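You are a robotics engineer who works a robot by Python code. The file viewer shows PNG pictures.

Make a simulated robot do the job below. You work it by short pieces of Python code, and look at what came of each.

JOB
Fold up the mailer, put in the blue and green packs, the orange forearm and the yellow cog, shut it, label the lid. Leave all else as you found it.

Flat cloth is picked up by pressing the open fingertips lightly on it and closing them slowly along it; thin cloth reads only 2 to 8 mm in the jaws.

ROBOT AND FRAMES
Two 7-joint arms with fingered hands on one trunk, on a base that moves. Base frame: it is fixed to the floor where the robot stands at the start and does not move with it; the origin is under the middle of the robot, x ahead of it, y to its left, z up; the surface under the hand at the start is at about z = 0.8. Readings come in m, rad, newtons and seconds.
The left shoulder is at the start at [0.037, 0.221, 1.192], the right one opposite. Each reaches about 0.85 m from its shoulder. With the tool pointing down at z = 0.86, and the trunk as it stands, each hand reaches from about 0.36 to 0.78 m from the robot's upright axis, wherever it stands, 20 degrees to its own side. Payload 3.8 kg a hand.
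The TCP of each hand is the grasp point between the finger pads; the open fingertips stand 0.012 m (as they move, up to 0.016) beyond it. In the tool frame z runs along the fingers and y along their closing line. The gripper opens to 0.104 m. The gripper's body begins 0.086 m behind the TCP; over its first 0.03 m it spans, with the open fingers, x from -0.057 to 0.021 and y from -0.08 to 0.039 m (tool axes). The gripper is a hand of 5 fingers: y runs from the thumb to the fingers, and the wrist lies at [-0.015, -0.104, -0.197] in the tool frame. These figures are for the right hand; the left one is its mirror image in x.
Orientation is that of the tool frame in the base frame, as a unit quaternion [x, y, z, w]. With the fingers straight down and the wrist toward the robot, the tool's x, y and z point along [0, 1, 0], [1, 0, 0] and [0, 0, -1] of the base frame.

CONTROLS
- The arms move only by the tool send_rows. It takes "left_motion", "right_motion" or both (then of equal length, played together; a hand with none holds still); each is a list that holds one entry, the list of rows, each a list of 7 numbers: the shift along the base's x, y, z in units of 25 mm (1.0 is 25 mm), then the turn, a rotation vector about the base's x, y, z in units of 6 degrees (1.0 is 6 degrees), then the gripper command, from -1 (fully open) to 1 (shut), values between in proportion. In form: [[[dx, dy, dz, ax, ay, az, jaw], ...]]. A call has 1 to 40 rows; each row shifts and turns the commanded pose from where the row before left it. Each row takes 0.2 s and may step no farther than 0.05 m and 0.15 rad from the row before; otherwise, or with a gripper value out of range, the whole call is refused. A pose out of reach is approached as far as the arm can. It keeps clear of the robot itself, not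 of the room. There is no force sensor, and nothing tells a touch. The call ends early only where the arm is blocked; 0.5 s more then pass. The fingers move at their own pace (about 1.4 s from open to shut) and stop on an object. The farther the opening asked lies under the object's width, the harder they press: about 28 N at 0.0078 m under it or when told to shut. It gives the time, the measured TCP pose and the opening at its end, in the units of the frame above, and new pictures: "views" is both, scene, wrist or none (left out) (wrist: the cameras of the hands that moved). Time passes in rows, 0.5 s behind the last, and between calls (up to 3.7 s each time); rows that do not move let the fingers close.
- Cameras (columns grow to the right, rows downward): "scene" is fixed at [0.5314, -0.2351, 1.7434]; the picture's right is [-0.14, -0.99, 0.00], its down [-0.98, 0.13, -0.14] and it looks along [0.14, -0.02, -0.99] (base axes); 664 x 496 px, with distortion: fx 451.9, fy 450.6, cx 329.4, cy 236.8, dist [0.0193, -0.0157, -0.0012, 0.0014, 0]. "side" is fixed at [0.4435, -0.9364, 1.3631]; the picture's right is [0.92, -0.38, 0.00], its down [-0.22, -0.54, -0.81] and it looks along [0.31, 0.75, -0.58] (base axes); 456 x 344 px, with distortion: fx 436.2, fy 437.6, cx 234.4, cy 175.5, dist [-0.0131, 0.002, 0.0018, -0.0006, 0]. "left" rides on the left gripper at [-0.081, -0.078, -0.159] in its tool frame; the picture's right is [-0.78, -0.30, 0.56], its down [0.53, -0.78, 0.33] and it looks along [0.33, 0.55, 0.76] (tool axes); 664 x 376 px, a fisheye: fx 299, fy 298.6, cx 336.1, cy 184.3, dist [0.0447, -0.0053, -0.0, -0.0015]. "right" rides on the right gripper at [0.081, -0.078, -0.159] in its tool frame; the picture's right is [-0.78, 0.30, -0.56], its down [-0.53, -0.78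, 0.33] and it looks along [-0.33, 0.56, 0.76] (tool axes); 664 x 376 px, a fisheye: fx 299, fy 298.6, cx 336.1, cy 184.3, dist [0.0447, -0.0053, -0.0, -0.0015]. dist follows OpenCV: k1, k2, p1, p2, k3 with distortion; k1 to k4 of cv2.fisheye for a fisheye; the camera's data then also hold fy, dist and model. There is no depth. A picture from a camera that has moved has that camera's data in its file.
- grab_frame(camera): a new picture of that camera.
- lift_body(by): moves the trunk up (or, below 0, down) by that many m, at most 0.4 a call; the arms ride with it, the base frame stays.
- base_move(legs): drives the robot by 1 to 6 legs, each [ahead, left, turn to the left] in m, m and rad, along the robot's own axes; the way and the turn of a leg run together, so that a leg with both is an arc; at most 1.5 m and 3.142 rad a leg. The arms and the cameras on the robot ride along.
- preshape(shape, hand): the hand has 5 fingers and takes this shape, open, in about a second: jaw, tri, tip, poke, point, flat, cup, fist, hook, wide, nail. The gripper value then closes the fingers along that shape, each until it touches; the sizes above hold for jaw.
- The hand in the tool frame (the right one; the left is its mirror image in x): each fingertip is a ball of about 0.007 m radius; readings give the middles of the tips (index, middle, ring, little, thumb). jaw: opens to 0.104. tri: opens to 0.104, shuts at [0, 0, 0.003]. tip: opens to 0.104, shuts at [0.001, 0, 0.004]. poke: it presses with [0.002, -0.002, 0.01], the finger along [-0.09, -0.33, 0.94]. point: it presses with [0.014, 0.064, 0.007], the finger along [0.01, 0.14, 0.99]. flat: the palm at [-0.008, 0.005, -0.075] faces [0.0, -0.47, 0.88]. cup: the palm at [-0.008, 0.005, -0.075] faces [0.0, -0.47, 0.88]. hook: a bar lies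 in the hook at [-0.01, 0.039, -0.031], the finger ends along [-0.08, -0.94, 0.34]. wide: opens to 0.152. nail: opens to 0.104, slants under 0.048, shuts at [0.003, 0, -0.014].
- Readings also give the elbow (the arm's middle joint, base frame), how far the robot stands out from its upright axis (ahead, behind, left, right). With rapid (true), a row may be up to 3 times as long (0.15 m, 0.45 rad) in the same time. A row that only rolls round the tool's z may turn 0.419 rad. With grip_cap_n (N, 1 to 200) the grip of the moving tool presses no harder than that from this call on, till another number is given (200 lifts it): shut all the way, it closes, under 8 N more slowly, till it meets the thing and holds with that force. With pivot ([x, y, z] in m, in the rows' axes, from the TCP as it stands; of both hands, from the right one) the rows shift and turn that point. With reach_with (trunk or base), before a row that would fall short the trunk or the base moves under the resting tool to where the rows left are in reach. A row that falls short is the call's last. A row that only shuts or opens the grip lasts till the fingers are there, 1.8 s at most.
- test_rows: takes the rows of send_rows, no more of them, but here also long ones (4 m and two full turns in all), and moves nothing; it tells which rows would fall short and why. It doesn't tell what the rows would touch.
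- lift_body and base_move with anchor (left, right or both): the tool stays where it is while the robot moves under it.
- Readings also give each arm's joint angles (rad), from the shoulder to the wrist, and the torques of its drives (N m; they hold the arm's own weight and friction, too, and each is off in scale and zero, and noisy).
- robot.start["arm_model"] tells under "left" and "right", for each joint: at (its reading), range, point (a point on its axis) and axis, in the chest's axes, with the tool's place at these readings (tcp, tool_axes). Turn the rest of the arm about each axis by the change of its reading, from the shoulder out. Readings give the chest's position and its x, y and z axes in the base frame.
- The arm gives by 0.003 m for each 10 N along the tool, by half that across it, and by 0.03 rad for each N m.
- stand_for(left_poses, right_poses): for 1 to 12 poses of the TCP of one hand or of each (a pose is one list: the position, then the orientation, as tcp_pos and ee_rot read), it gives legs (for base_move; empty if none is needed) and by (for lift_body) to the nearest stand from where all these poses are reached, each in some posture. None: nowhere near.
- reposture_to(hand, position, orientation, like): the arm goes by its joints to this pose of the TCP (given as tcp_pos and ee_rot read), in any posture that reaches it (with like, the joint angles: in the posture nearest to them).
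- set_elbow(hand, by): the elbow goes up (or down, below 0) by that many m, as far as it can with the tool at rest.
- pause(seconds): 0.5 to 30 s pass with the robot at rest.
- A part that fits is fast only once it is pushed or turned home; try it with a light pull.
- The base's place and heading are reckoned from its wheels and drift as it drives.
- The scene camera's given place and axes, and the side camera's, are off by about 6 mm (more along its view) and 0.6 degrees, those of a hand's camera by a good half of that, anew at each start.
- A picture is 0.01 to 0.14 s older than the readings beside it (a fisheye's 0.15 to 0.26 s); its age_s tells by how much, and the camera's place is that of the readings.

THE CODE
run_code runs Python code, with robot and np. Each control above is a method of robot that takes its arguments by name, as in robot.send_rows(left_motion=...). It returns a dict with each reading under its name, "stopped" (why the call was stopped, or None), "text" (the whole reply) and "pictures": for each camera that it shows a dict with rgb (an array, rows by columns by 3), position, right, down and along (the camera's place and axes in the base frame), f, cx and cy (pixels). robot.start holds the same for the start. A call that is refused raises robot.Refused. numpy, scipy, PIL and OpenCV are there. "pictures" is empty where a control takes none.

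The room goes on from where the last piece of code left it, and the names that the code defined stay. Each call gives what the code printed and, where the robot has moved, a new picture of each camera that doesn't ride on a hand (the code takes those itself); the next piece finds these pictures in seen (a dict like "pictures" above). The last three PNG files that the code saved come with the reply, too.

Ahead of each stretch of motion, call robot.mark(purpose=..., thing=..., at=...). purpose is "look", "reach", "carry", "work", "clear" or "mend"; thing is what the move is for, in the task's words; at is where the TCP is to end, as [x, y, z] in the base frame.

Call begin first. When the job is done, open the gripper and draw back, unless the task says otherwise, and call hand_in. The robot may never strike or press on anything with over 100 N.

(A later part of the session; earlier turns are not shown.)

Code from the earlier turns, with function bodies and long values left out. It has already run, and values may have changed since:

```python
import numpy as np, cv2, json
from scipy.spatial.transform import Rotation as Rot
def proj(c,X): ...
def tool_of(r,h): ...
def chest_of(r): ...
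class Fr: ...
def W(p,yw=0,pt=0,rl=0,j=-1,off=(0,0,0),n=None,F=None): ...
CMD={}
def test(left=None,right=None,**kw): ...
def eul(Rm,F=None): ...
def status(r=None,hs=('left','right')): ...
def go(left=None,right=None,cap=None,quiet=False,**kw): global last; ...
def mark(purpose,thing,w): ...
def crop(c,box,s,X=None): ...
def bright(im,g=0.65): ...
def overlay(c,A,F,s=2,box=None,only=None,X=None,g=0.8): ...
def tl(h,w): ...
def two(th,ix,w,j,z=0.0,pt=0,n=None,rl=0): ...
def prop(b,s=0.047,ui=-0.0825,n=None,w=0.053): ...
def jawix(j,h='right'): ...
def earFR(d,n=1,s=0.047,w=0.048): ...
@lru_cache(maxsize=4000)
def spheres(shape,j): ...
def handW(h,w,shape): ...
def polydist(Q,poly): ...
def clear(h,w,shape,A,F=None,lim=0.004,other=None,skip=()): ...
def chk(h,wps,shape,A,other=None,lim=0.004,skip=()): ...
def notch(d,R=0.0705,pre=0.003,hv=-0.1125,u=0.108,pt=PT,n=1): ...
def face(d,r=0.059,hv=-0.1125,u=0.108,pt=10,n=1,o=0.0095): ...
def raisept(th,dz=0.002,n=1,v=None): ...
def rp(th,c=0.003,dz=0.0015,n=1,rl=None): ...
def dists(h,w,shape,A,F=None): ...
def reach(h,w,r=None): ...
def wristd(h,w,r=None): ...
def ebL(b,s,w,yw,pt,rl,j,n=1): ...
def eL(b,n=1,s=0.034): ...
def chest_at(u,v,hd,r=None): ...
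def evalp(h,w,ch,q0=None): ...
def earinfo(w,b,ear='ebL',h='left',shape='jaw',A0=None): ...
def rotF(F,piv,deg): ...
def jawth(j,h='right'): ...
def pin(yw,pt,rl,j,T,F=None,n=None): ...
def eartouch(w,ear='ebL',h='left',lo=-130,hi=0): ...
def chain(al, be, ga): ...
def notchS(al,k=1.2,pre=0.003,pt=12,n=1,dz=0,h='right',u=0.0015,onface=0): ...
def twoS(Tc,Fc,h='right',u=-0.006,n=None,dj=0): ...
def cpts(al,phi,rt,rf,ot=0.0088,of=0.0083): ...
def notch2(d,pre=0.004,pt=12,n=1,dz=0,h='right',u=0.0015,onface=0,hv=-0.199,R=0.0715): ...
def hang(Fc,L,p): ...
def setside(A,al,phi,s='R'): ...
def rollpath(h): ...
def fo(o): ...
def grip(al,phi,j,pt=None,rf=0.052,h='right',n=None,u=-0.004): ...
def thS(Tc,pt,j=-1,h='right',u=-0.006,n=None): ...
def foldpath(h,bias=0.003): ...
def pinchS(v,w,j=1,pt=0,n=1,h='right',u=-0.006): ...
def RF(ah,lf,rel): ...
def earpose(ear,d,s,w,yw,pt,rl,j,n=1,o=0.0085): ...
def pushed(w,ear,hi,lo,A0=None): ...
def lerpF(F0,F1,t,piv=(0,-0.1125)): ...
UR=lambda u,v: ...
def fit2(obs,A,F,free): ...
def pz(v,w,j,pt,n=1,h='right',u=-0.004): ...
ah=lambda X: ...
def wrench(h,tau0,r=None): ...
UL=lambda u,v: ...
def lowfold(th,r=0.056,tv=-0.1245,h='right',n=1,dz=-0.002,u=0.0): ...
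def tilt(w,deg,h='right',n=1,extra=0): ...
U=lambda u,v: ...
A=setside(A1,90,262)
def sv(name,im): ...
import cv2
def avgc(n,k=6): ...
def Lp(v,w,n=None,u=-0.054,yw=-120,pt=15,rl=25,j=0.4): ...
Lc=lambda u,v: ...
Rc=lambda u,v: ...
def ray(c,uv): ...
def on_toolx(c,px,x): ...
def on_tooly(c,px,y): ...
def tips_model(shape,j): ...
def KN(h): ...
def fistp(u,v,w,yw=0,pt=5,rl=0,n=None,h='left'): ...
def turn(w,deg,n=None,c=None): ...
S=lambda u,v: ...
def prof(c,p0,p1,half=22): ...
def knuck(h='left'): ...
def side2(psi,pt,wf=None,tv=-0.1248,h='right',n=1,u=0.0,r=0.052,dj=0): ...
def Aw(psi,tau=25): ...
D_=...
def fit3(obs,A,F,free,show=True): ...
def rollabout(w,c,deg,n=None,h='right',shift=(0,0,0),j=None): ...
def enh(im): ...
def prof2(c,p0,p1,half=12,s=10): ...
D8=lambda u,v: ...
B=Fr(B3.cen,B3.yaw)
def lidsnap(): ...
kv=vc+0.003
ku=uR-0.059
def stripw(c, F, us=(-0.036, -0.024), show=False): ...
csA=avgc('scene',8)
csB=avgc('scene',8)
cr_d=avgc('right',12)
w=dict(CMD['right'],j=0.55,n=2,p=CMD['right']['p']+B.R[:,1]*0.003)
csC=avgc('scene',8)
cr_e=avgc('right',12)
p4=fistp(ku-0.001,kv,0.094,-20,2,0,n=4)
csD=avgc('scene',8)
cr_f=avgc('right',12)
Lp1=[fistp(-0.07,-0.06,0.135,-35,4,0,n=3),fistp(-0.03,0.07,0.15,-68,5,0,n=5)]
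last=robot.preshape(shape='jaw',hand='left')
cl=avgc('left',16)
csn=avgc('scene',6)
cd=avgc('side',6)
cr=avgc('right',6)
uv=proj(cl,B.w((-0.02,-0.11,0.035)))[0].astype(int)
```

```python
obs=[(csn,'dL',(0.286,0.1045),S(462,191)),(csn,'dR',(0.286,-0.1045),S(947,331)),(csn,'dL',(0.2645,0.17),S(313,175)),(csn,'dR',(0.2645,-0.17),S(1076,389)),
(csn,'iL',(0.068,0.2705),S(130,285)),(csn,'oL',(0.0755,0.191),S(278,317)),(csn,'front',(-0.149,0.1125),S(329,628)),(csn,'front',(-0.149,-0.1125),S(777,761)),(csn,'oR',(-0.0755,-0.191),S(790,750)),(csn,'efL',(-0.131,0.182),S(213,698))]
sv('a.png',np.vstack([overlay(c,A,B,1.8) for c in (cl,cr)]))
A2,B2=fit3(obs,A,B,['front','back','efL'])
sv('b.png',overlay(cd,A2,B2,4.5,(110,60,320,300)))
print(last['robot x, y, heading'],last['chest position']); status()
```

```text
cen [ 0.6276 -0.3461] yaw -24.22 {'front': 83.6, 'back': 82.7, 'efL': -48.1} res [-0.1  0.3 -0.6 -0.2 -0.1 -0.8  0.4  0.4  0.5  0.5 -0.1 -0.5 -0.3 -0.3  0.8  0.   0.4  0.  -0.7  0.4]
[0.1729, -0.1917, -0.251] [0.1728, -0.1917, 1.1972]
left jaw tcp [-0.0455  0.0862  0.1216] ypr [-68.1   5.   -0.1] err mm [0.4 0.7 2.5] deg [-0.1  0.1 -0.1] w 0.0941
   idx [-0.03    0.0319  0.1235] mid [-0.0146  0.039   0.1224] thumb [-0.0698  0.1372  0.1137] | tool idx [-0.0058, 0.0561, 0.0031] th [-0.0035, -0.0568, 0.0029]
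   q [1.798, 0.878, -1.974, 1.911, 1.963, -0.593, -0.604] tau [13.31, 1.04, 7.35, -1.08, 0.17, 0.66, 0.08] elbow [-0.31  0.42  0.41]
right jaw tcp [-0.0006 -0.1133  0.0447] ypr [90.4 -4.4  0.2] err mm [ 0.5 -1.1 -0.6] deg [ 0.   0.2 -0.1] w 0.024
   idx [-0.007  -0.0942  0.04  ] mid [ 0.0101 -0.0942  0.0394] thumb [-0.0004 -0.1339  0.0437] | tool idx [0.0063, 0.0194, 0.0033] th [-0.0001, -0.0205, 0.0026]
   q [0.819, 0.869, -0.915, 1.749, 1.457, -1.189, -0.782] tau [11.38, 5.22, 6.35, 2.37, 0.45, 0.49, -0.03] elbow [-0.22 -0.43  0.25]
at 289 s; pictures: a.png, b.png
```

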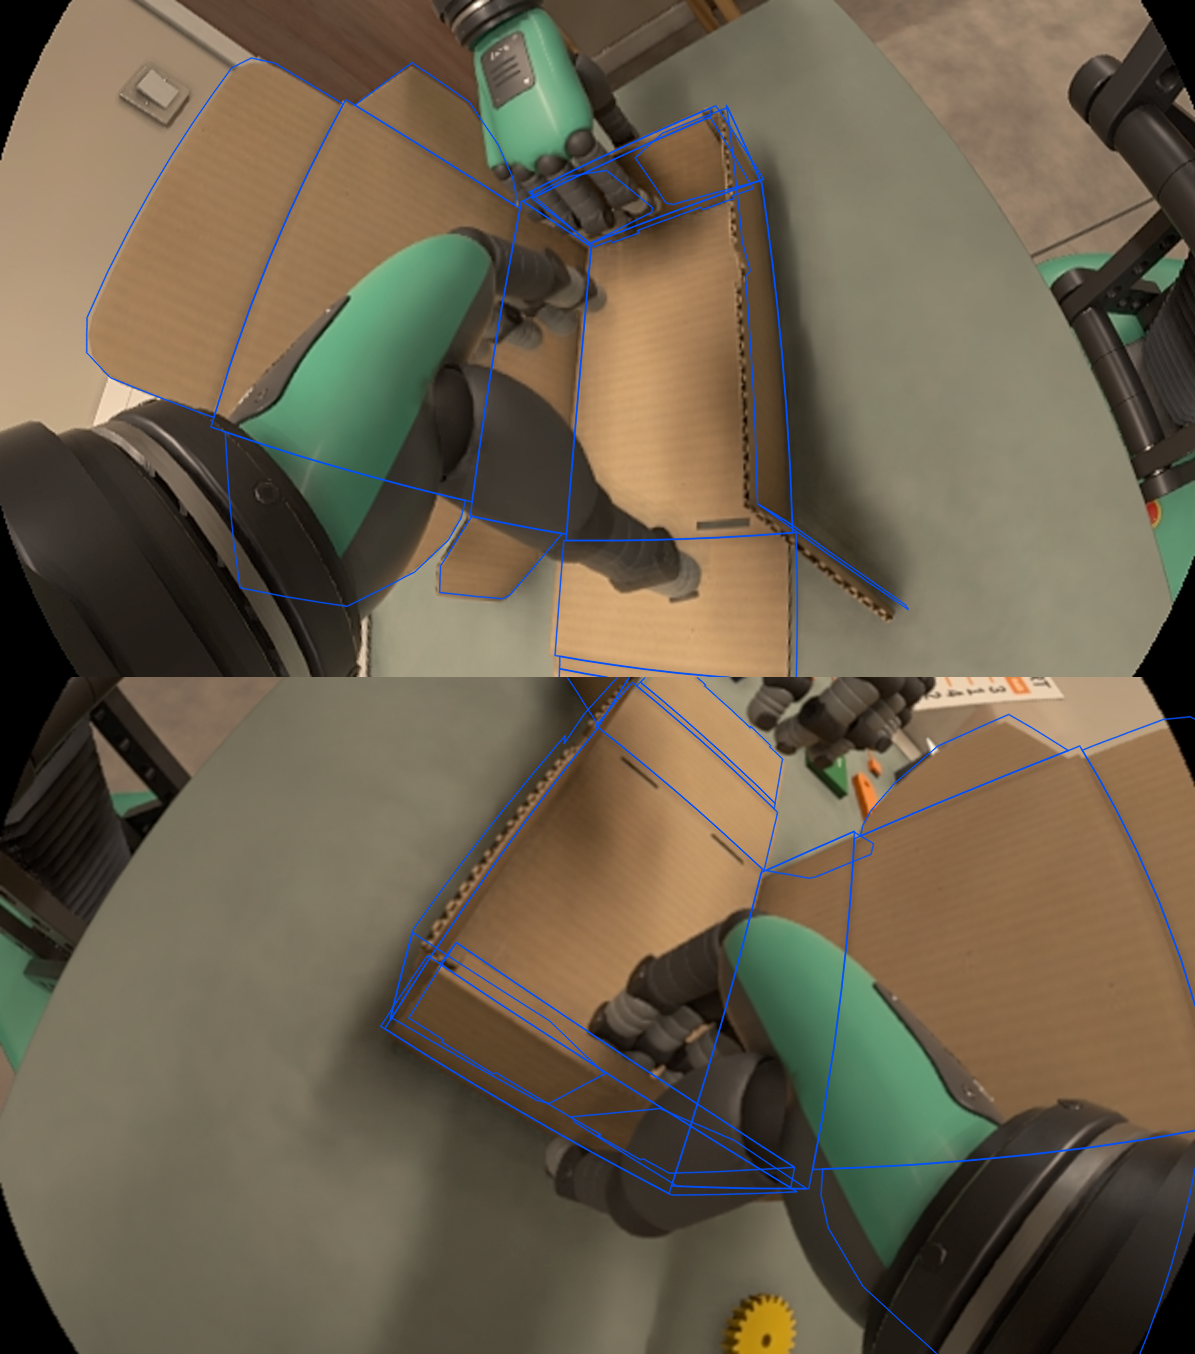

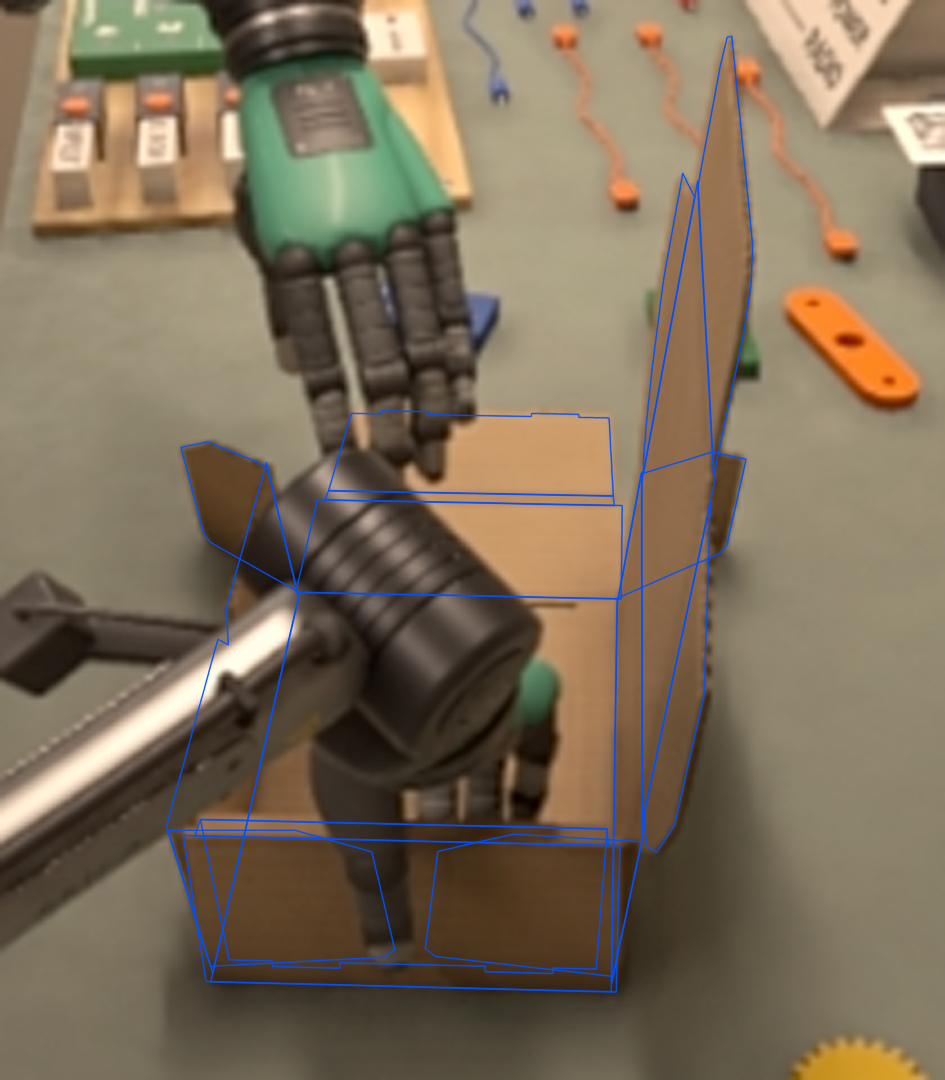

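```python
def stripwL(c,F,us,sgn=-1):
    vs=np.arange(0.135,0.09,-0.0001)*sgn; U=np.linspace(us[0],us[1],40)
    P=np.array([[u,v,0.0757] for v in vs for u in U]); uv=proj(c,(F.R@P.T).T+F.w((0,0,0))).astype(np.float32).reshape(len(vs),len(U),2)
    im=cv2.remap(c['rgb'].astype(np.float32),uv[...,0],uv[...,1],cv2.INTER_CUBIC).mean(1)
    d=F.R.T@(c['position']-F.w((np.mean(us),0.113*sgn,0.0757))); el=np.degrees(np.arctan2(d[2],abs(d[1])))
    return vs,im,el,np.linalg.norm(d)
import io
vs,im,el,dd=stripwL(cl,B2,(-0.06,-0.04)); print(el,dd)
for v,p in list(zip(vs,im))[::8]: print(round(v,4),p.round(0), round(p[0]-p[2]))
```

```text
37.29820530946964 0.34335592754181793
-0.135 [72. 68. 52.] 20
-0.1342 [72. 68. 52.] 20
-0.1334 [72. 68. 52.] 20
-0.1326 [72. 68. 52.] 20
-0.1318 [72. 68. 52.] 20
-0.131 [72. 68. 52.] 20
-0.1302 [72. 68. 52.] 20
-0.1294 [72. 68. 52.] 20
-0.1286 [72. 68. 52.] 20
-0.1278 [72. 68. 52.] 20
-0.127 [72. 68. 52.] 20
-0.1262 [72. 68. 52.] 20
-0.1254 [72. 68. 52.] 20
-0.1246 [72. 68. 52.] 20
-0.1238 [72. 68. 53.] 20
-0.123 [73. 68. 53.] 20
-0.1222 [73. 68. 52.] 21
-0.1214 [73. 67. 51.] 22
-0.1206 [74. 66. 50.] 24
-0.1198 [75. 65. 47.] 27
-0.119 [78. 65. 46.] 33
-0.1182 [86. 69. 47.] 39
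-0.1174 [97. 75. 50.] 47
-0.1166 [111.  84.  56.] 55
-0.1158 [125.  93.  63.] 62
-0.115 [136. 100.  68.] 68
-0.1142 [142. 104.  70.] 72
-0.1134 [143. 105.  69.] 74
-0.1126 [139. 100.  65.] 74
-0.1118 [130.  92.  57.] 72
-0.111 [119.  82.  49.] 70
-0.1102 [111.  75.  43.] 68
-0.1094 [107.  72.  41.] 66
-0.1086 [107.  73.  41.] 66
-0.1078 [109.  74.  43.] 66
-0.107 [111.  76.  45.] 66
-0.1062 [113.  78.  46.] 67
-0.1054 [115.  80.  48.] 68
-0.1046 [117.  82.  49.] 69
-0.1038 [119.  83.  49.] 69
-0.103 [119.  83.  50.] 70
-0.1022 [119.  83.  49.] 70
-0.1014 [118.  82.  48.] 70
-0.1006 [117.  80.  47.] 70
-0.0998 [116.  79.  46.] 70
-0.099 [115.  79.  45.] 70
-0.0982 [115.  79.  45.] 70
-0.0974 [115.  79.  46.] 70
-0.0966 [116.  79.  46.] 69
-0.0958 [116.  80.  46.] 69
-0.095 [115.  80.  46.] 69
-0.0942 [115.  79.  46.] 69
-0.0934 [114.  78.  45.] 68
-0.0926 [112.  77.  45.] 68
-0.0918 [111.  76.  44.] 67
-0.091 [110.  75.  43.] 67
-0.0902 [109.  74.  42.] 67
at 289 s; pictures: none, as the robot has not moved
```

```python
B=B2; A.update(front=84,back=82.7,efL=-48)
def band(c,F=None,us=(-0.062,-0.042),sgn=-1):
    vs,im,el,dd=stripwL(c,F or B,us,sgn); rb=im[:,0]-im[:,2]; R_=im[:,0]
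    k=np.argmax(R_*(rb>0.8*rb.max())*(np.abs(vs)>0.106)); i0=np.argmax(rb>(rb[:30].mean()+rb.max())/2)
    lo=R_[k:k+70].min(); i1=k+np.argmax(R_[k:]<(R_[k]+lo)/2)
    wd=abs(vs[i1]-vs[i0])*np.sin(np.radians(el))*1000
    return dict(v0=round(vs[i0],4),v1=round(vs[i1],4),width=round(wd,2),el=round(el,1),tau=round(el-np.degrees(np.arcsin(np.clip((wd-2.5*np.sin(np.radians(el)))/6.3,-1,1))),1))
print(band(cl))
c0=pz(-0.1138,0.0405,1.0,-5,n=1,u=-0.002); c1=pz(-0.1138,0.0405,1.0,8,n=3,u=-0.002)
mark('work','mailer right side wall (light pull to check the tabs)',c1)
go(right=[c0,dict(c0,n=3)],cap=3); cA=avgc('left',12); print(band(cA))
go(right=[c1]); cB=avgc('left',12); print(band(cB))
bx=(uv[0]-60,uv[1]-55,uv[0]+50,uv[1]+50)
sv('a.png',np.hstack([bright(crop(c,bx,4)) for c in (cl,cA,cB)]))
```

```text
{'v0': np.float64(-0.1173), 'v1': np.float64(-0.1114), 'width': np.float64(3.58), 'el': np.float64(37.3), 'tau': np.float64(18.2)}
t 290.8 4 rows
right jaw tcp [-0.0031 -0.1161  0.0441] ypr [90.1 -4.8  0.1] err mm [-1.1 -2.7 -0.4] deg [0.2 0.1 0.1] w 0.0072
   idx [-0.0095 -0.1084  0.039 ] mid [ 0.0076 -0.1068  0.0395] thumb [-0.0035 -0.13    0.0431] | tool idx [0.0064, 0.0081, 0.0044] th [0.0005, -0.0138, 0.0022]
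   q [0.817, 0.874, -0.916, 1.761, 1.445, -1.189, -0.764] tau [11.69, 4.74, 6.6, 2.3, 0.51, 0.47, -0.01] elbow [-0.22 -0.44  0.25]
{'v0': np.float64(-0.1232), 'v1': np.float64(-0.1172), 'width': np.float64(3.63), 'el': np.float64(37.3), 'tau': np.float64(17.6)}
t 292.7 3 rows
right jaw tcp [-0.0023 -0.1154  0.044 ] ypr [90.  8. -0.] err mm [-0.3 -1.1 -0.5] deg [-0. -0.  0.] w 0.0061
   idx [-0.0085 -0.1066  0.0392] mid [ 0.0084 -0.1053  0.0416] thumb [-0.0028 -0.1279  0.039 ] | tool idx [0.0062, 0.0081, 0.006] th [0.0005, -0.013, 0.0032]
   q [0.679, 0.93, -0.803, 1.733, 1.67, -1.051, -0.99] tau [11.13, 6.88, 6.7, 2.46, 0.76, 0.47, -0.04] elbow [-0.24 -0.45  0.24]
{'v0': np.float64(-0.1178), 'v1': np.float64(-0.112), 'width': np.float64(3.51), 'el': np.float64(37.3), 'tau': np.float64(18.8)}
at 293 s; pictures: scene, side, a.png
```

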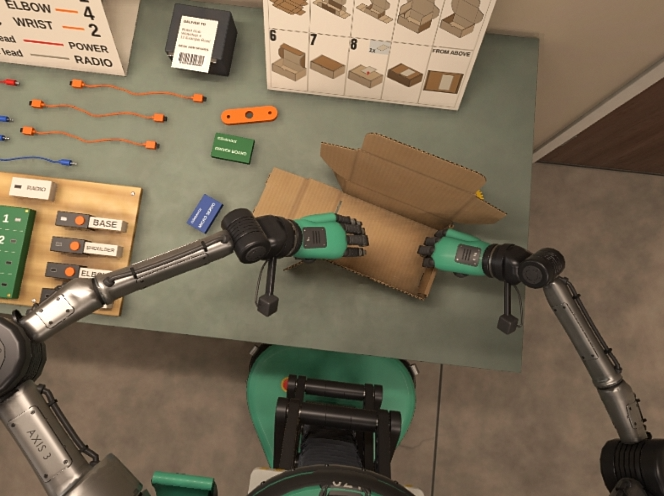

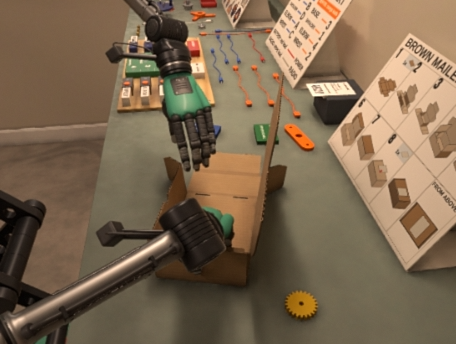

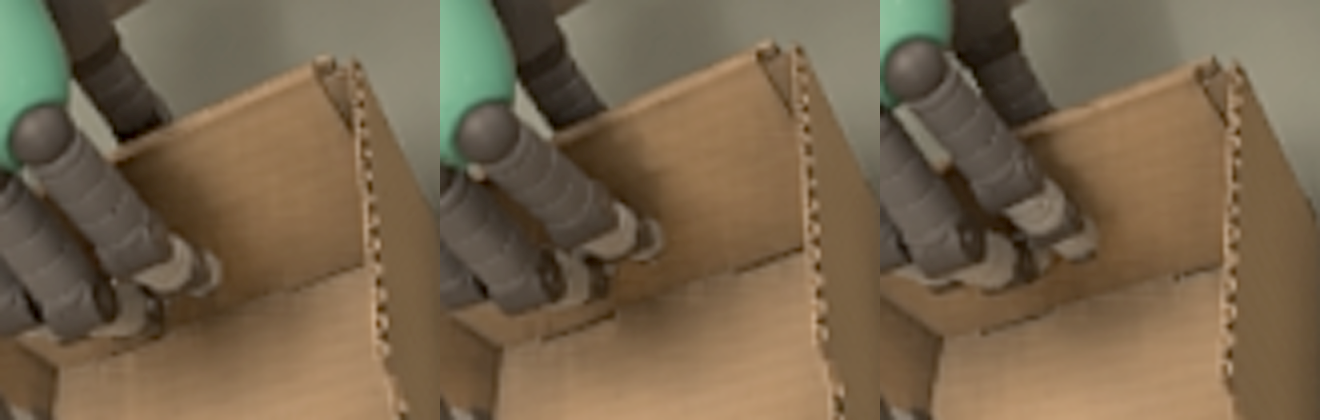

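```python
csn=avgc('scene',6); cd=avgc('side',6); cl=cB
sv('b.png',bright(crop(csn,(230,110,530,330),4)))
sv('c.png',bright(crop(cd,(110,60,320,300),4.5)))
sv('a.png',cv2.resize(bright(cl['rgb']),None,fx=1.8,fy=1.8,interpolation=cv2.INTER_CUBIC))
```

```text
at 296 s; pictures: b.png, c.png, a.png
```

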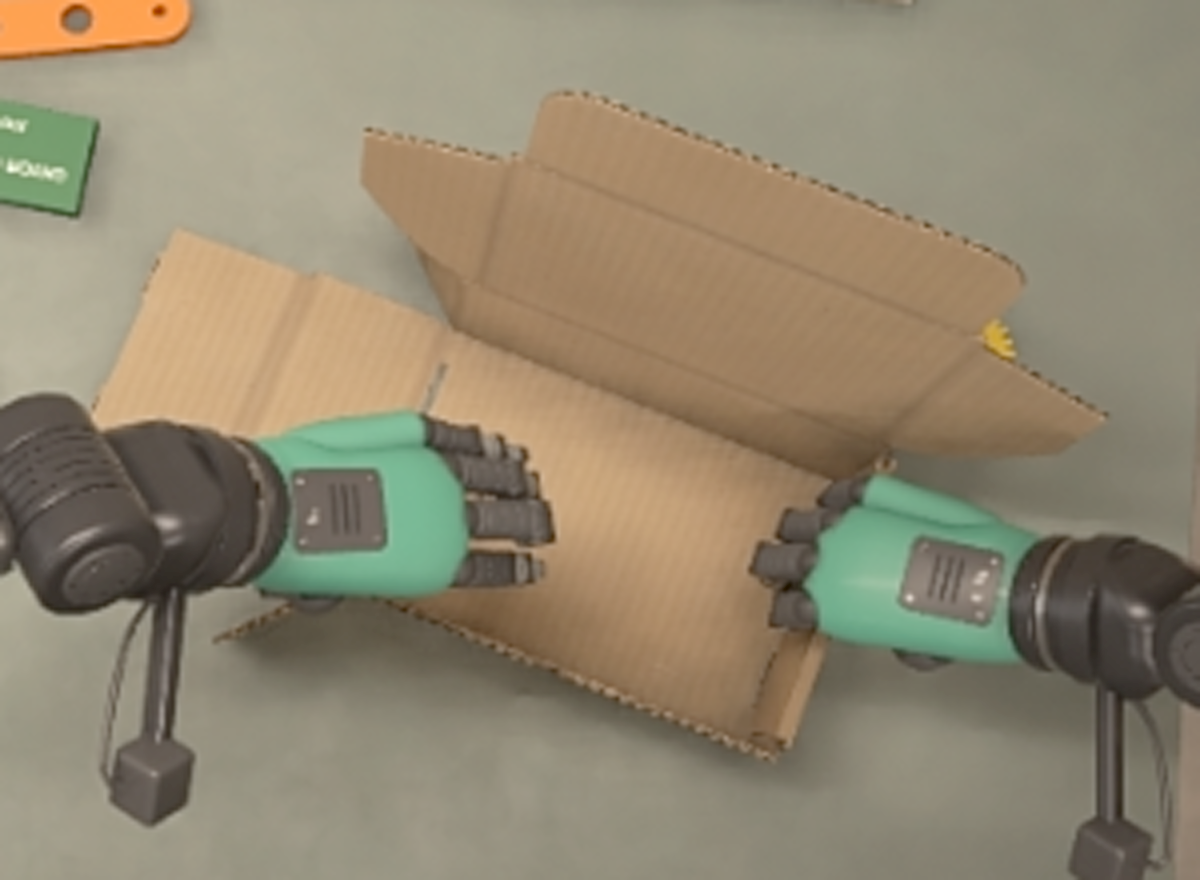

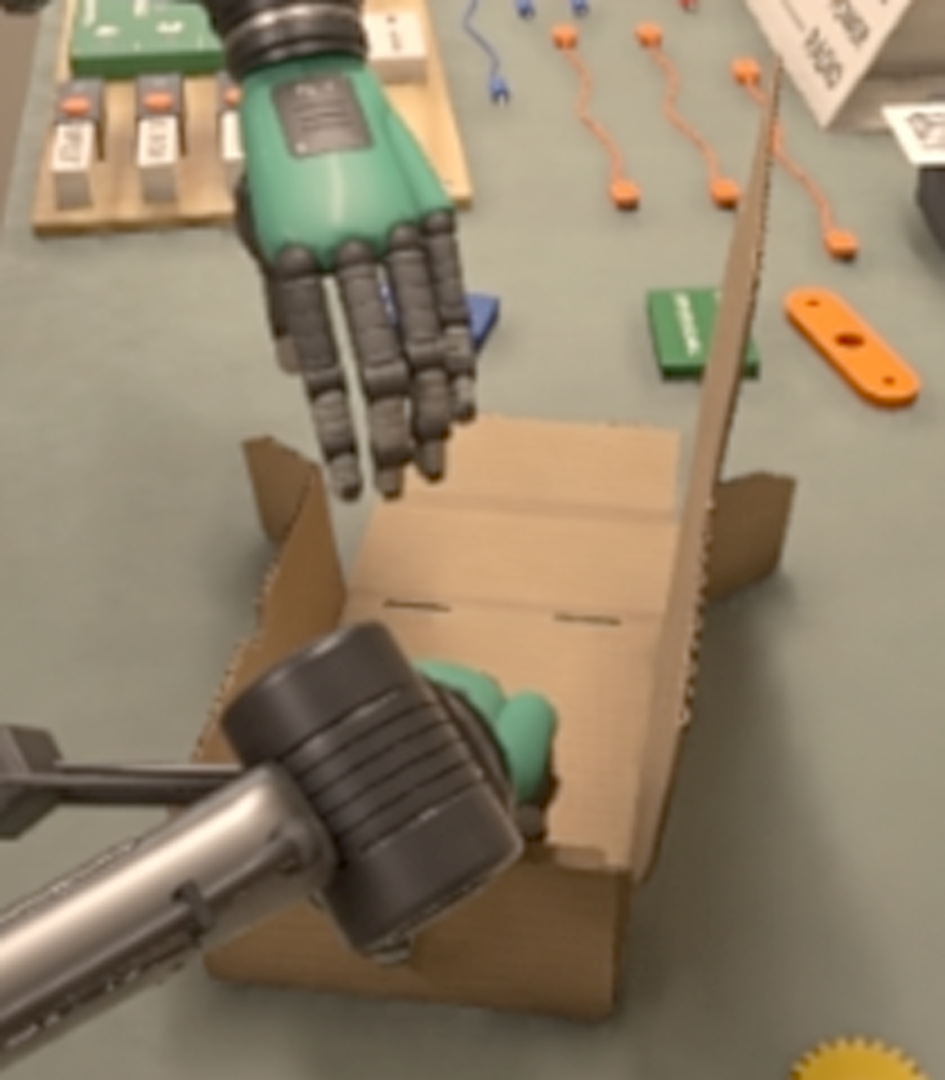

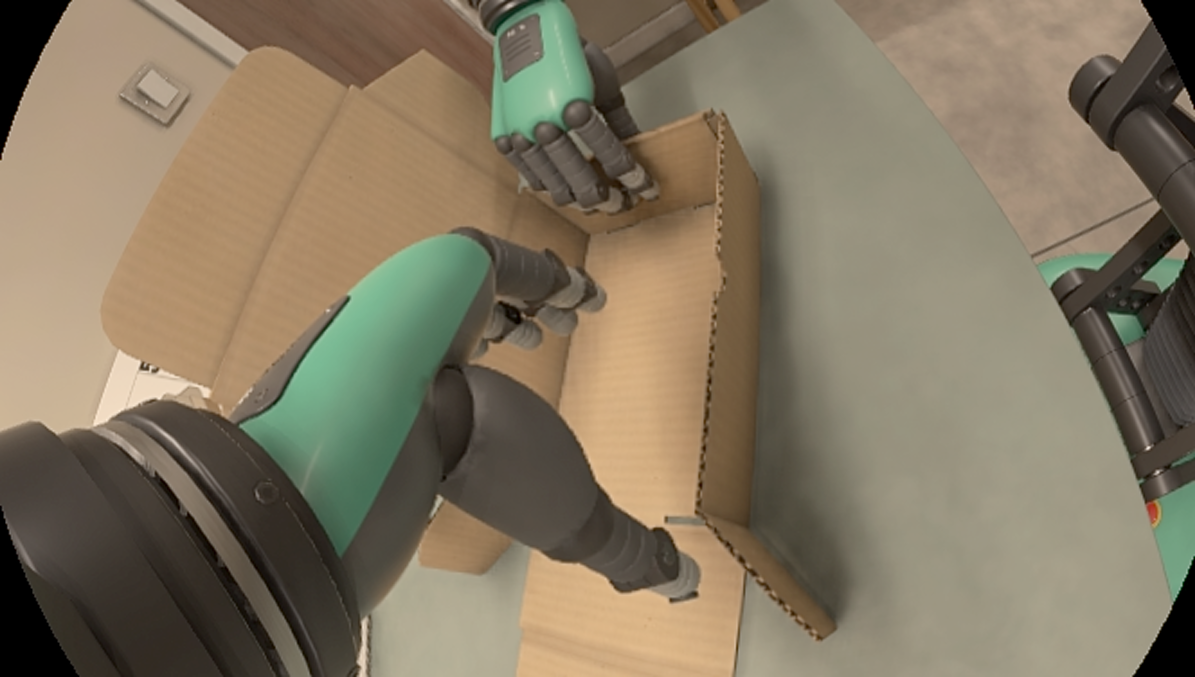

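```python
obs=[(csn,'dL',(0.286,0.1045),S(512,158)),(csn,'dR',(0.286,-0.1045),S(983,340)),(csn,'dL',(0.2645,0.17),S(365,129)),(csn,'dR',(0.2645,-0.17),S(1108,415)),
(csn,'iL',(0.068,0.2705),S(177,229)),(csn,'oL',(0.0755,0.191),S(319,272)),(csn,'front',(-0.149,-0.1125),S(772,759)),(csn,'efL',(-0.131,0.182),S(217,640)),
(cd,'oR',(-0.0755,-0.1165),D_(208,972)),(cd,'oR',(0.0755,-0.1165),D_(610,1013)),(cd,'base',(-0.0395,0.109),D_(417,605)),(cd,'base',(0.0395,0.109),D_(588,619)),(cd,'ebL',(0.131,0.182),D_(793,480)),(cd,'efL',(-0.131,0.182),D_(244,443)),
(cl,'front',(-0.149,0.1125),Lc(700,512)),(cl,'efL',(-0.131,0.182),Lc(818,640)),(cl,'front',(-0.149,-0.1125),Lc(721,112))]
A2,B2=fit3(obs,A,B,['front','back','efL','ebL'])
B=B2; A=A2; status(hs=['right'])
def leftplan():
    P={}
    P['back']=[W((u,v,w),yw,pt,0,j=0.75) for u,v,w,yw,pt in [(0.168,0.205,0.04,-62,48),(0.158,0.15,0.038,-62,48),(0.146,0.131,0.037,-62,47),(0.13,0.143,0.037,-65,46),(0.095,0.17,0.037,-70,45),(0.066,0.17,0.037,-74,45),(0.04,0.155,0.037,-79,45),(0.018,0.133,0.037,-84,45),(0.004,0.108,0.037,-88,45),(0.003,0.082,0.037,-90,45),(0.011,0.056,0.037,-92,45)]]
    P['front']=[earpose('efL',d,0.052,0.05,-88,46,0,0.05) for d in (-75,-40,0,40,80,120,166)]
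    P['nail']=[notch2(d,pt=pt,h='left') for d,pt in ((0,12),(40,18),(100,29))]
    P['pull']=[grip(al,phi,0.8,h='left') for al,phi in ((4,69),(45,95),(87,116))]
    P['raise']=[thS((-0.1245,0.058),53,-1,h='left')]
    P['fold']=[w for _,w in foldpath('left')][::3]
    return P
def evalplan(P,h='left',ch=None,q=None):
    for k,ws in P.items():
        out=[]
        for w in ws:
            e=evalp(h,w,ch or chest_of(last),q); q=e[3]; out.append(f'{e[0]*1000:.0f}/{e[1]:.2f}j{e[2]}')
        print(k,' '.join(out),'wr',round(max(wristd(h,w) for w in ws),3),'q',np.round(q,1))
evalplan(leftplan())
Bs=B; pc=B.w((-0.002,-0.114,0)); yy=np.radians(-17); B=Fr(pc[:2]+0.114*np.array([-np.sin(yy),np.cos(yy)]),yy); print('squared',B.cen); evalplan(leftplan()); B=Bs
```

```text
cen [ 0.6353 -0.3558] yaw -29.79 {'front': 83.7, 'back': 82.8, 'efL': -46.2, 'ebL': -43.3} res [-0.2  0.2 -0.9  0.2  0.1 -0.8 -0.3 -0.1 -0.   0.2 -0.1 -0.1  0.7 -0.2 -1.1 -0.3 -0.3  1.   0.8  1.2  0.1  0.6  0.1  0.6  0.6 -0.7  0.2 -1.1 -1.1 -0.1  1.1
  0.6  0.4 -1.6]
right jaw tcp [-0.0026 -0.1105  0.044 ] ypr [95.6  8.  -0. ] err mm [-0.2 -1.1 -0.5] deg [-0. -0.  0.] w 0.0061
   idx [-0.0096 -0.1023  0.0392] mid [ 0.0071 -0.0994  0.0416] thumb [-0.0019 -0.1229  0.039 ] | tool idx [0.0062, 0.0081, 0.006] th [0.0005, -0.013, 0.0032]
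   q [0.679, 0.93, -0.803, 1.733, 1.67, -1.051, -0.99] tau [11.13, 6.88, 6.7, 2.46, 0.76, 0.47, -0.04] elbow [-0.21 -0.47  0.24]
back 82/0.22j4 59/0.40j3 44/0.40j3 43/0.40j3 37/0.40j3 27/0.40j3 17/0.31j5 5/0.07j3 1/0.03j3 2/0.03j3 2/0.16j3 wr 0.708 q [ 1.1 -0.1  0.3  0.2  1.  -1.8 -2. ]
front 105/0.03j3 91/0.03j3 66/0.03j3 44/0.03j3 38/0.03j3 46/0.03j3 71/0.03j3 wr 0.575 q [ 1.1 -0.   0.6  0.1  0.8 -1.9 -2.1]
nail 3/0.03j3 11/0.03j3 21/0.03j3 wr 0.618 q [ 1.3  0.1  0.4  0.1  0.7 -1.8 -2. ]
pull 17/0.03j3 71/0.03j3 84/0.03j3 wr 0.601 q [ 1.5 -0.3  0.1  0.1  0.1 -1.7 -1.5]
raise 20/0.03j3 wr 0.597 q [ 1.2  0.   0.7  0.1  0.8 -1.9 -2. ]
fold 24/0.03j3 45/0.03j3 56/0.03j3 61/0.03j3 62/0.03j3 wr 0.592 q [ 1.3 -0.1  0.3  0.1  0.4 -1.6 -1.9]
squared [ 0.6103 -0.3447]
back 0/0.44j3 0/0.65j1 0/0.66j1 0/0.70j1 0/0.76j5 0/0.72j5 0/0.69j5 0/0.67j5 0/0.66j5 0/0.67j5 0/0.67j5 wr 0.616 q [ 0.6  0.4 -0.5  1.2  2.  -1.3 -1.6]
front 0/0.63j3 0/0.68j4 0/0.67j4 0/0.70j4 0/0.74j4 0/0.79j4 0/0.83j4 wr 0.49 q [ 0.4  0.6 -0.5  1.7  2.  -1.1 -1.5]
nail 0/0.69j5 0/0.66j5 0/0.71j5 wr 0.522 q [ 0.6  0.7 -0.6  1.5  2.  -1.3 -1.4]
pull 0/0.64j5 0/0.57j5 0/0.36j5 wr 0.503 q [ 1.2  0.5 -1.1  1.6  1.3 -1.6 -0.6]
raise 0/0.65j4 wr 0.514 q [ 0.5  0.5 -0.5  1.4  2.2 -1.3 -1.6]
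fold 0/0.75j5 0/0.84j5 0/0.83j5 0/0.81j5 0/0.78j5 wr 0.508 q [ 0.8  0.7 -0.9  1.6  1.5 -1.2 -1. ]
at 296 s; pictures: none, as the robot has not moved
```

```python
pc=B.w((-0.002,-0.111,0))
def Bat(deg):
    yy=np.radians(deg); return Fr(pc[:2]+0.111*np.array([-np.sin(yy),np.cos(yy)])+0.002*np.array([np.cos(yy),np.sin(yy)]),yy)
Bq=Bat(-17); print(Bq.cen)
for u in (-0.058,-0.061,-0.064,-0.067):
    w=W((u,0.08,0.04),-75,10,0,j=0.7,F=Bq); nm,D=dists('left',w,'jaw',A,Bq); print(u,{k:(str(nm[d.argmin()]),round(d.min()*1000,1)) for k,d in D.items() if d.min()<0.02})
pL,RL=tool_of(last,'left'); print('L now',B.b(pL),eul(RL.as_matrix()))
```

```text
[ 0.6128 -0.3456]
-0.058 {'front': ('thP', np.float64(0.7)), 'efL': ('thP', np.float64(0.7))}
-0.061 {'front': ('thP', np.float64(-2.2)), 'efL': ('thP', np.float64(-2.2))}
-0.064 {'front': ('thP', np.float64(-5.2)), 'efL': ('thP', np.float64(-5.1))}
-0.067 {'front': ('thP', np.float64(-8.1)), 'efL': ('thP', np.float64(-7.9))}
L now [-0.0676  0.0858  0.1216] [-62.5   5.   -0.1]
at 296 s; pictures: none, as the robot has not moved
```

```python
for u in (-0.058,-0.061,-0.064):
    w=W((u,0.072,0.045),-86,10,0,j=0.7,F=Bq); nm,D=dists('left',w,'jaw',A,Bq); print(u,{k:(str(nm[d.argmin()]),round(d.min()*1000,1)) for k,d in D.items() if d.min()<0.02})
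def push(deg,u=-0.0615,n=None): return W((u,0.072,0.045),-86,10,0,j=0.7,F=Bat(deg),n=n)
Lq=[W((-0.04,0.08,0.10),-72,7,0,j=0.1,n=3),W((-0.045,0.072,0.05),-84,10,0,j=0.7,n=4),push(-29.8,n=2),push(-16.5,n=6)]
chk('left',Lq[:2],'jaw',A,lim=0.008)
Rq=[dict(CMD['right'],n=3),pz(-0.1105,0.0405,1.0,0,n=6,u=-0.002)]
Rq[1]=dict(Rq[1]); Rq[1]['R']=Rot.from_euler('z',5.6,degrees=True).as_matrix()@Rq[1]['R']
Rq.append(W((-0.002,-0.1105,0.0405),90,-2,0,j=1.0,off=(0,0,0.004),F=Bat(-17),n=6))
print([ (B.b(r['p']),eul(r['R'])) for r in Rq])
test(left=Lq,right=Rq)
q=None
for w in Lq:
    e=evalp('left',w,chest_of(last),q); q=e[3]; print(np.round(e[0],4),round(e[1],2),e[2],e[4].round(2))
```

```text
-0.058 {'front': ('idxM', np.float64(6.4)), 'efL': ('thP', np.float64(9.1))}
-0.061 {'front': ('idxM', np.float64(3.5)), 'efL': ('thP', np.float64(6.4))}
-0.064 {'front': ('idxM', np.float64(0.5)), 'efL': ('thP', np.float64(3.7))}
[(array([-0.0024, -0.1094,  0.0445]), array([95.6,  8. ,  0. ])), (array([-0.002 , -0.1105,  0.0445]), array([95.6, -0. ,  0. ])), (array([-0.0021, -0.1104,  0.0445]), array([102.8,  -2. ,   0. ]))]
15 rows: every row is in reach
left fingertips at the last pose, as now bent (base frame): [[0.556, -0.313, 0.852], [0.572, -0.318, 0.852], [0.589, -0.322, 0.856], [0.605, -0.319, 0.874], [0.587, -0.202, 0.833]]
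right fingertips at the last pose, as now bent (base frame): [[0.575, -0.442, 0.839], [0.591, -0.446, 0.84], [0.607, -0.454, 0.844], [0.62, -0.459, 0.856], [0.573, -0.464, 0.842]]
0.0 0.83 3 [-0.36  0.36  0.28]
0.0 0.78 5 [-0.35  0.33  0.23]
0.0 0.78 5 [-0.36  0.33  0.23]
0.0 0.64 3 [-0.41  0.36  0.22]
at 298 s; pictures: scene, side
```

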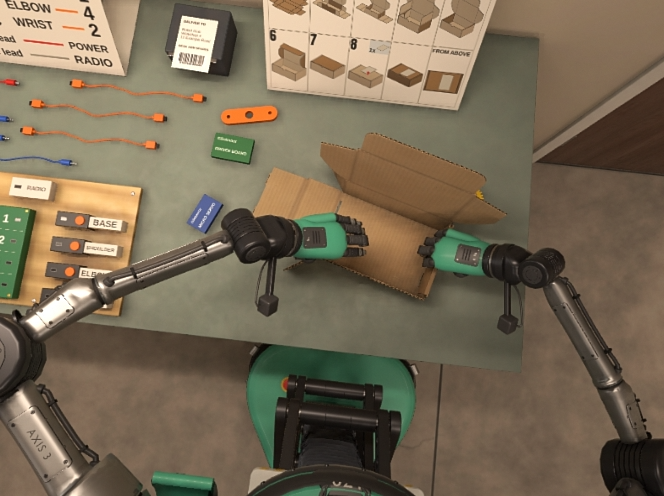

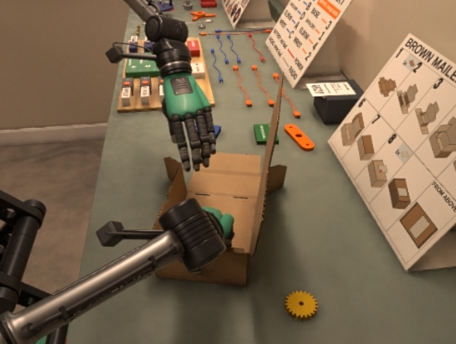

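```python
Lq=[W((-0.04,0.08,0.10),-72,7,0,j=0.1,n=3),W((-0.045,0.072,0.05),-84,10,0,j=0.7,n=4),push(-29.8,-0.063,n=2),push(-16.5,-0.0655,n=6)]
Rq=[dict(CMD['right'],n=9),W((-0.002,-0.1105,0.0405),90,-3,0,j=1.0,off=(0,0,0.004),F=Bat(-17),n=6)]
mark('mend','mailer (turn it square again)',Lq[-1])
go(left=Lq,right=Rq)
csn=avgc('scene',6); cd=avgc('side',6); cl=avgc('left',8)
sv('b.png',overlay(csn,A,Bat(-17),4,(230,110,530,330)))
sv('a.png',overlay(cl,A,Bat(-17),1.8,only=['front','base','back','oL','efL']))
```

```text
t 301.8 15 rows
left jaw tcp [-0.1031  0.0523  0.0458] ypr [-72.9  10.   -0. ] err mm [ 2.7 -0.2  0.8] deg [-0.1  0.  -0.2] w 0.0148
   idx [-0.1051  0.0362  0.0448] mid [-0.0884  0.0405  0.0442] thumb [-0.1073  0.0674  0.0399] | tool idx [-0.0066, 0.0144, 0.0036] th [0.0005, -0.0165, 0.0031]
   q [1.536, 0.855, -1.923, 1.88, 2.047, -0.513, -0.965] tau [12.32, 1.87, 7.19, 0.21, 0.3, 0.01, 0.06] elbow [-0.35  0.39  0.36]
right jaw tcp [-0.0026 -0.1109  0.0444] ypr [102.8  -3.    0. ] err mm [-0.4 -0.6 -0.1] deg [-0.  0. -0.] w 0.0075
   idx [-0.0103 -0.1063  0.04  ] mid [ 0.0058 -0.0993  0.0401] thumb [ 0.0004 -0.1247  0.0421] | tool idx [0.0065, 0.0064, 0.0041] th [0.0002, -0.0139, 0.003]
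   q [0.822, 0.855, -0.899, 1.709, 1.527, -1.236, -0.935] tau [11.94, 5.78, 6.85, 2.51, 0.43, 0.59, -0.02] elbow [-0.19 -0.45  0.25]
at 302 s; pictures: scene, side, b.png, a.png
```

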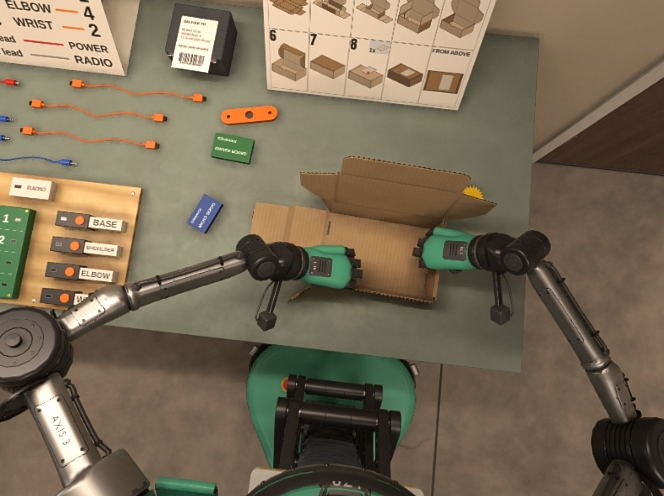

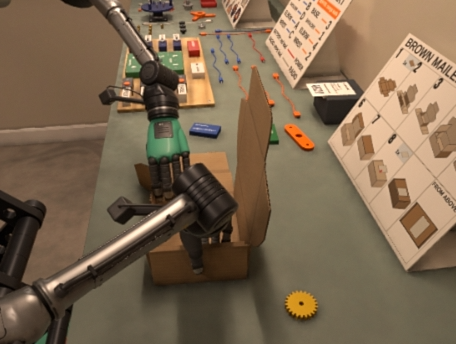

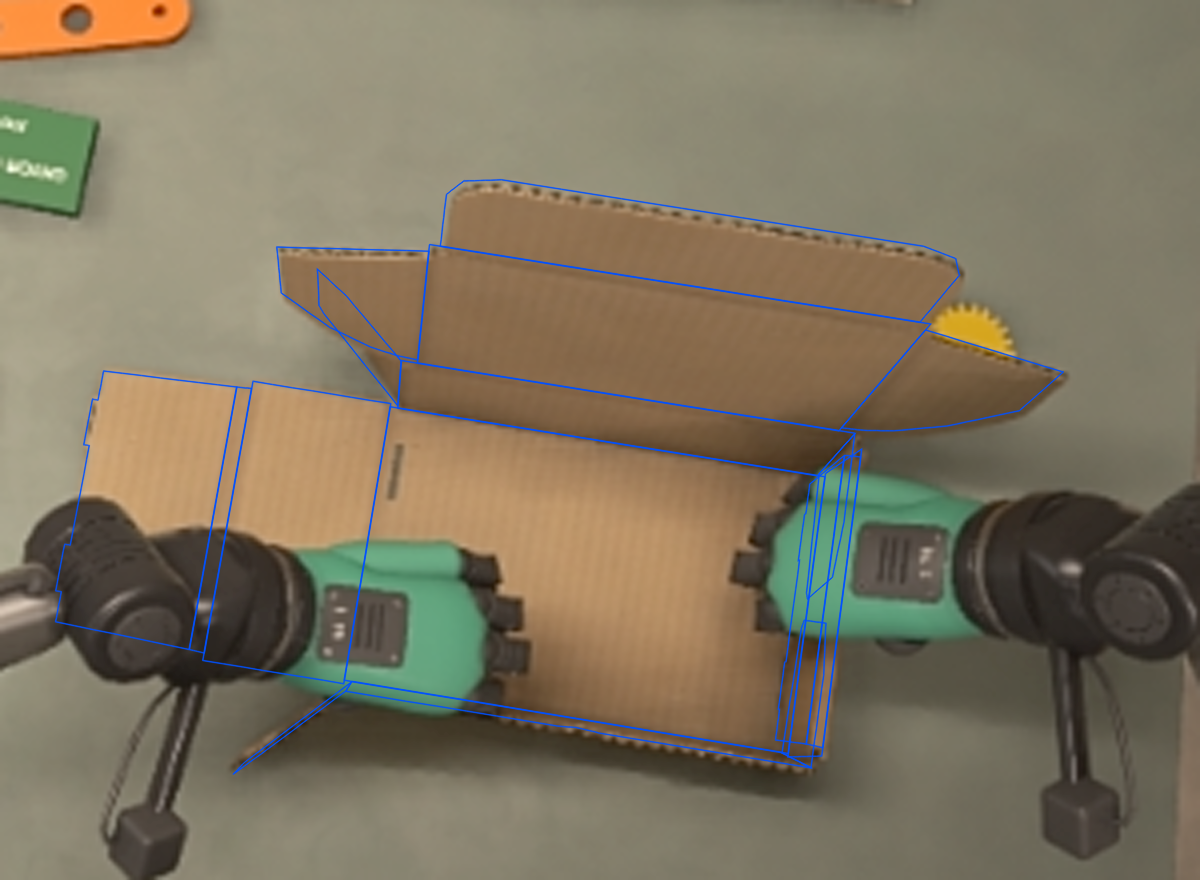

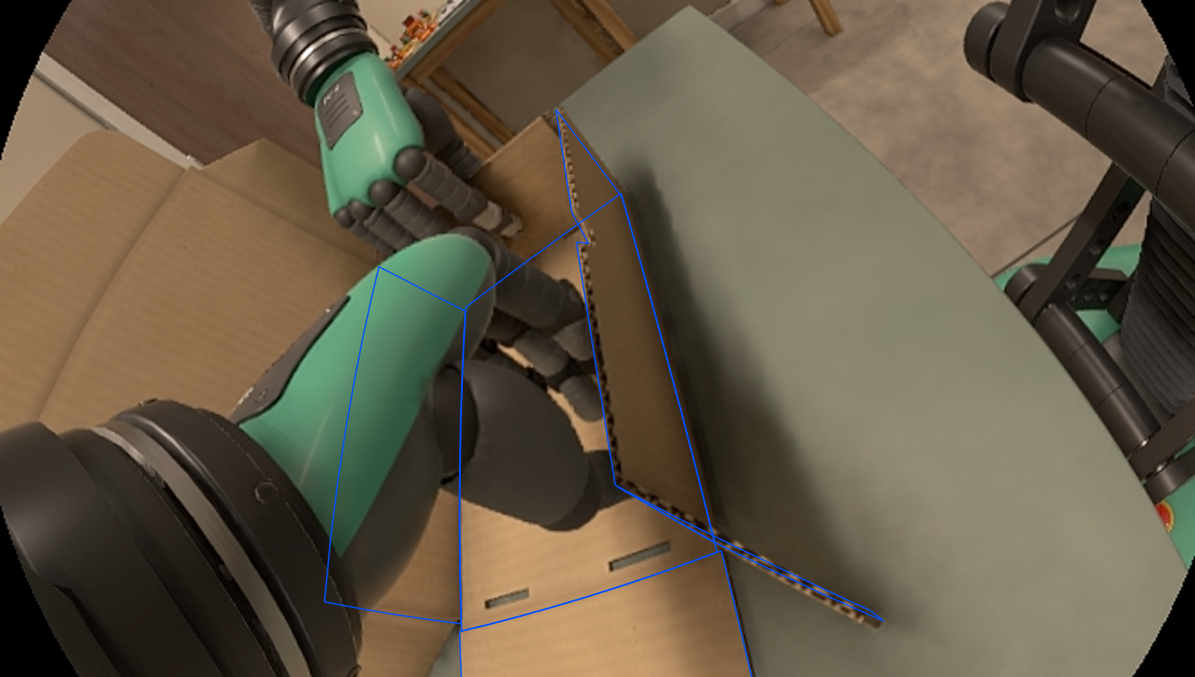

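```python
B=Bat(-17); A.update(front=83,back=83,efL=-46,ebL=-43,sR=88,iR=92)
print('objects in box frame: green',B.b(np.array([0.885,-0.072,0.82])),'forearm',B.b(np.array([0.952,-0.115,0.81])),'blue',B.b(np.array([0.73,0.02,0.82])))
Lq=[W((-0.04,0.10,0.055),-84,14,0,j=0.75,n=2),W((-0.01,0.175,0.06),-78,26,0,j=0.75,n=3),W((0.06,0.235,0.055),-70,38,0,j=0.75,n=3),W((0.135,0.24,0.047),-64,46,0,j=0.75,n=3),W((0.168,0.205,0.04),-62,48,0,j=0.75,n=2)]
chk('left',Lq,'jaw',A,lim=0.012)
R0_=dict(CMD['right'])
Rq=[dict(R0_,j=0.5,n=1),dict(R0_,j=0.45,n=1),pz(-0.112,0.10,0.45,-2,n=3,u=-0.003),W((-0.01,-0.06,0.10),88,0,0,j=0.7,n=2),W((-0.01,-0.05,0.028),88,0,0,j=0.7,n=3),W((-0.01,-0.05,0.003),88,0,0,j=0.7,n=3)]
print('R'); chk('right',Rq,'jaw',A,lim=0.004)
test(left=Lq,right=Rq)
rh=Rq[-1]; oth=(dict(rh,p=rh['p']+[0,0,0.011]),'jaw')
back=leftplan()['back']
for w in back:
    d=pushed(w,'ebL',175,-60); nm,D=dists('left',w,'jaw',dict(A,ebL=(d if d is not None else -43)+1))
    _,X,r=handW('left',w,'jaw'); Xb=B.b(X)
    print(B.b(w['p']).round(3),'ear',d,{k:(str(nm[x.argmin()]),round(x.min()*1000)) for k,x in D.items() if x.min()<0.012},[c for c in clear('left',w,'jaw',A,other=oth,lim=-1)])
```

```text
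objects in box frame: green [0.1803 0.3412 0.021 ] forearm [0.257  0.3197 0.011 ] blue [0.0052 0.3839 0.021 ]
R
11 ['base:midT -2', 'table:midT 0']
12 ['base:thT -8', 'table:midT -8']
13 rows: every row is in reach
left fingertips at the last pose, as now bent (base frame): [[0.831, -0.212, 0.849], [0.848, -0.209, 0.849], [0.864, -0.204, 0.852], [0.878, -0.193, 0.861], [0.833, -0.19, 0.826]]
right fingertips at the last pose, as now bent (base frame): [[0.585, -0.383, 0.799], [0.601, -0.386, 0.799], [0.617, -0.394, 0.803], [0.629, -0.4, 0.815], [0.583, -0.405, 0.8]]
[0.168 0.205 0.04 ] ear None {} []
[0.158 0.15  0.038] ear None {} []
[0.146 0.131 0.037] ear -17.0 {'ebL': ('thB', 1), 'dL': ('palm', 12)} []
[0.13  0.143 0.037] ear -16.0 {'ebL': ('thP', 0), 'dL': ('palm', 5)} []
[0.095 0.17  0.037] ear 3.0 {'ebL': ('idxM', 0)} []
[0.066 0.17  0.037] ear 32.0 {'ebL': ('idxM', 0)} []
[0.04  0.155 0.037] ear 64.0 {'ebL': ('idxT', 1)} []
[0.018 0.133 0.037] ear 92.0 {'ebL': ('midM', 0)} []
[0.004 0.108 0.037] ear 117.0 {'ebL': ('ringM', 1)} []
[0.003 0.082 0.037] ear 142.0 {'ebL': ('litT', 0)} []
[0.011 0.056 0.037] ear 162.0 {'ebL': ('litT', 0), 'dL': ('palm', 11)} []
at 302 s; pictures: scene, side
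```

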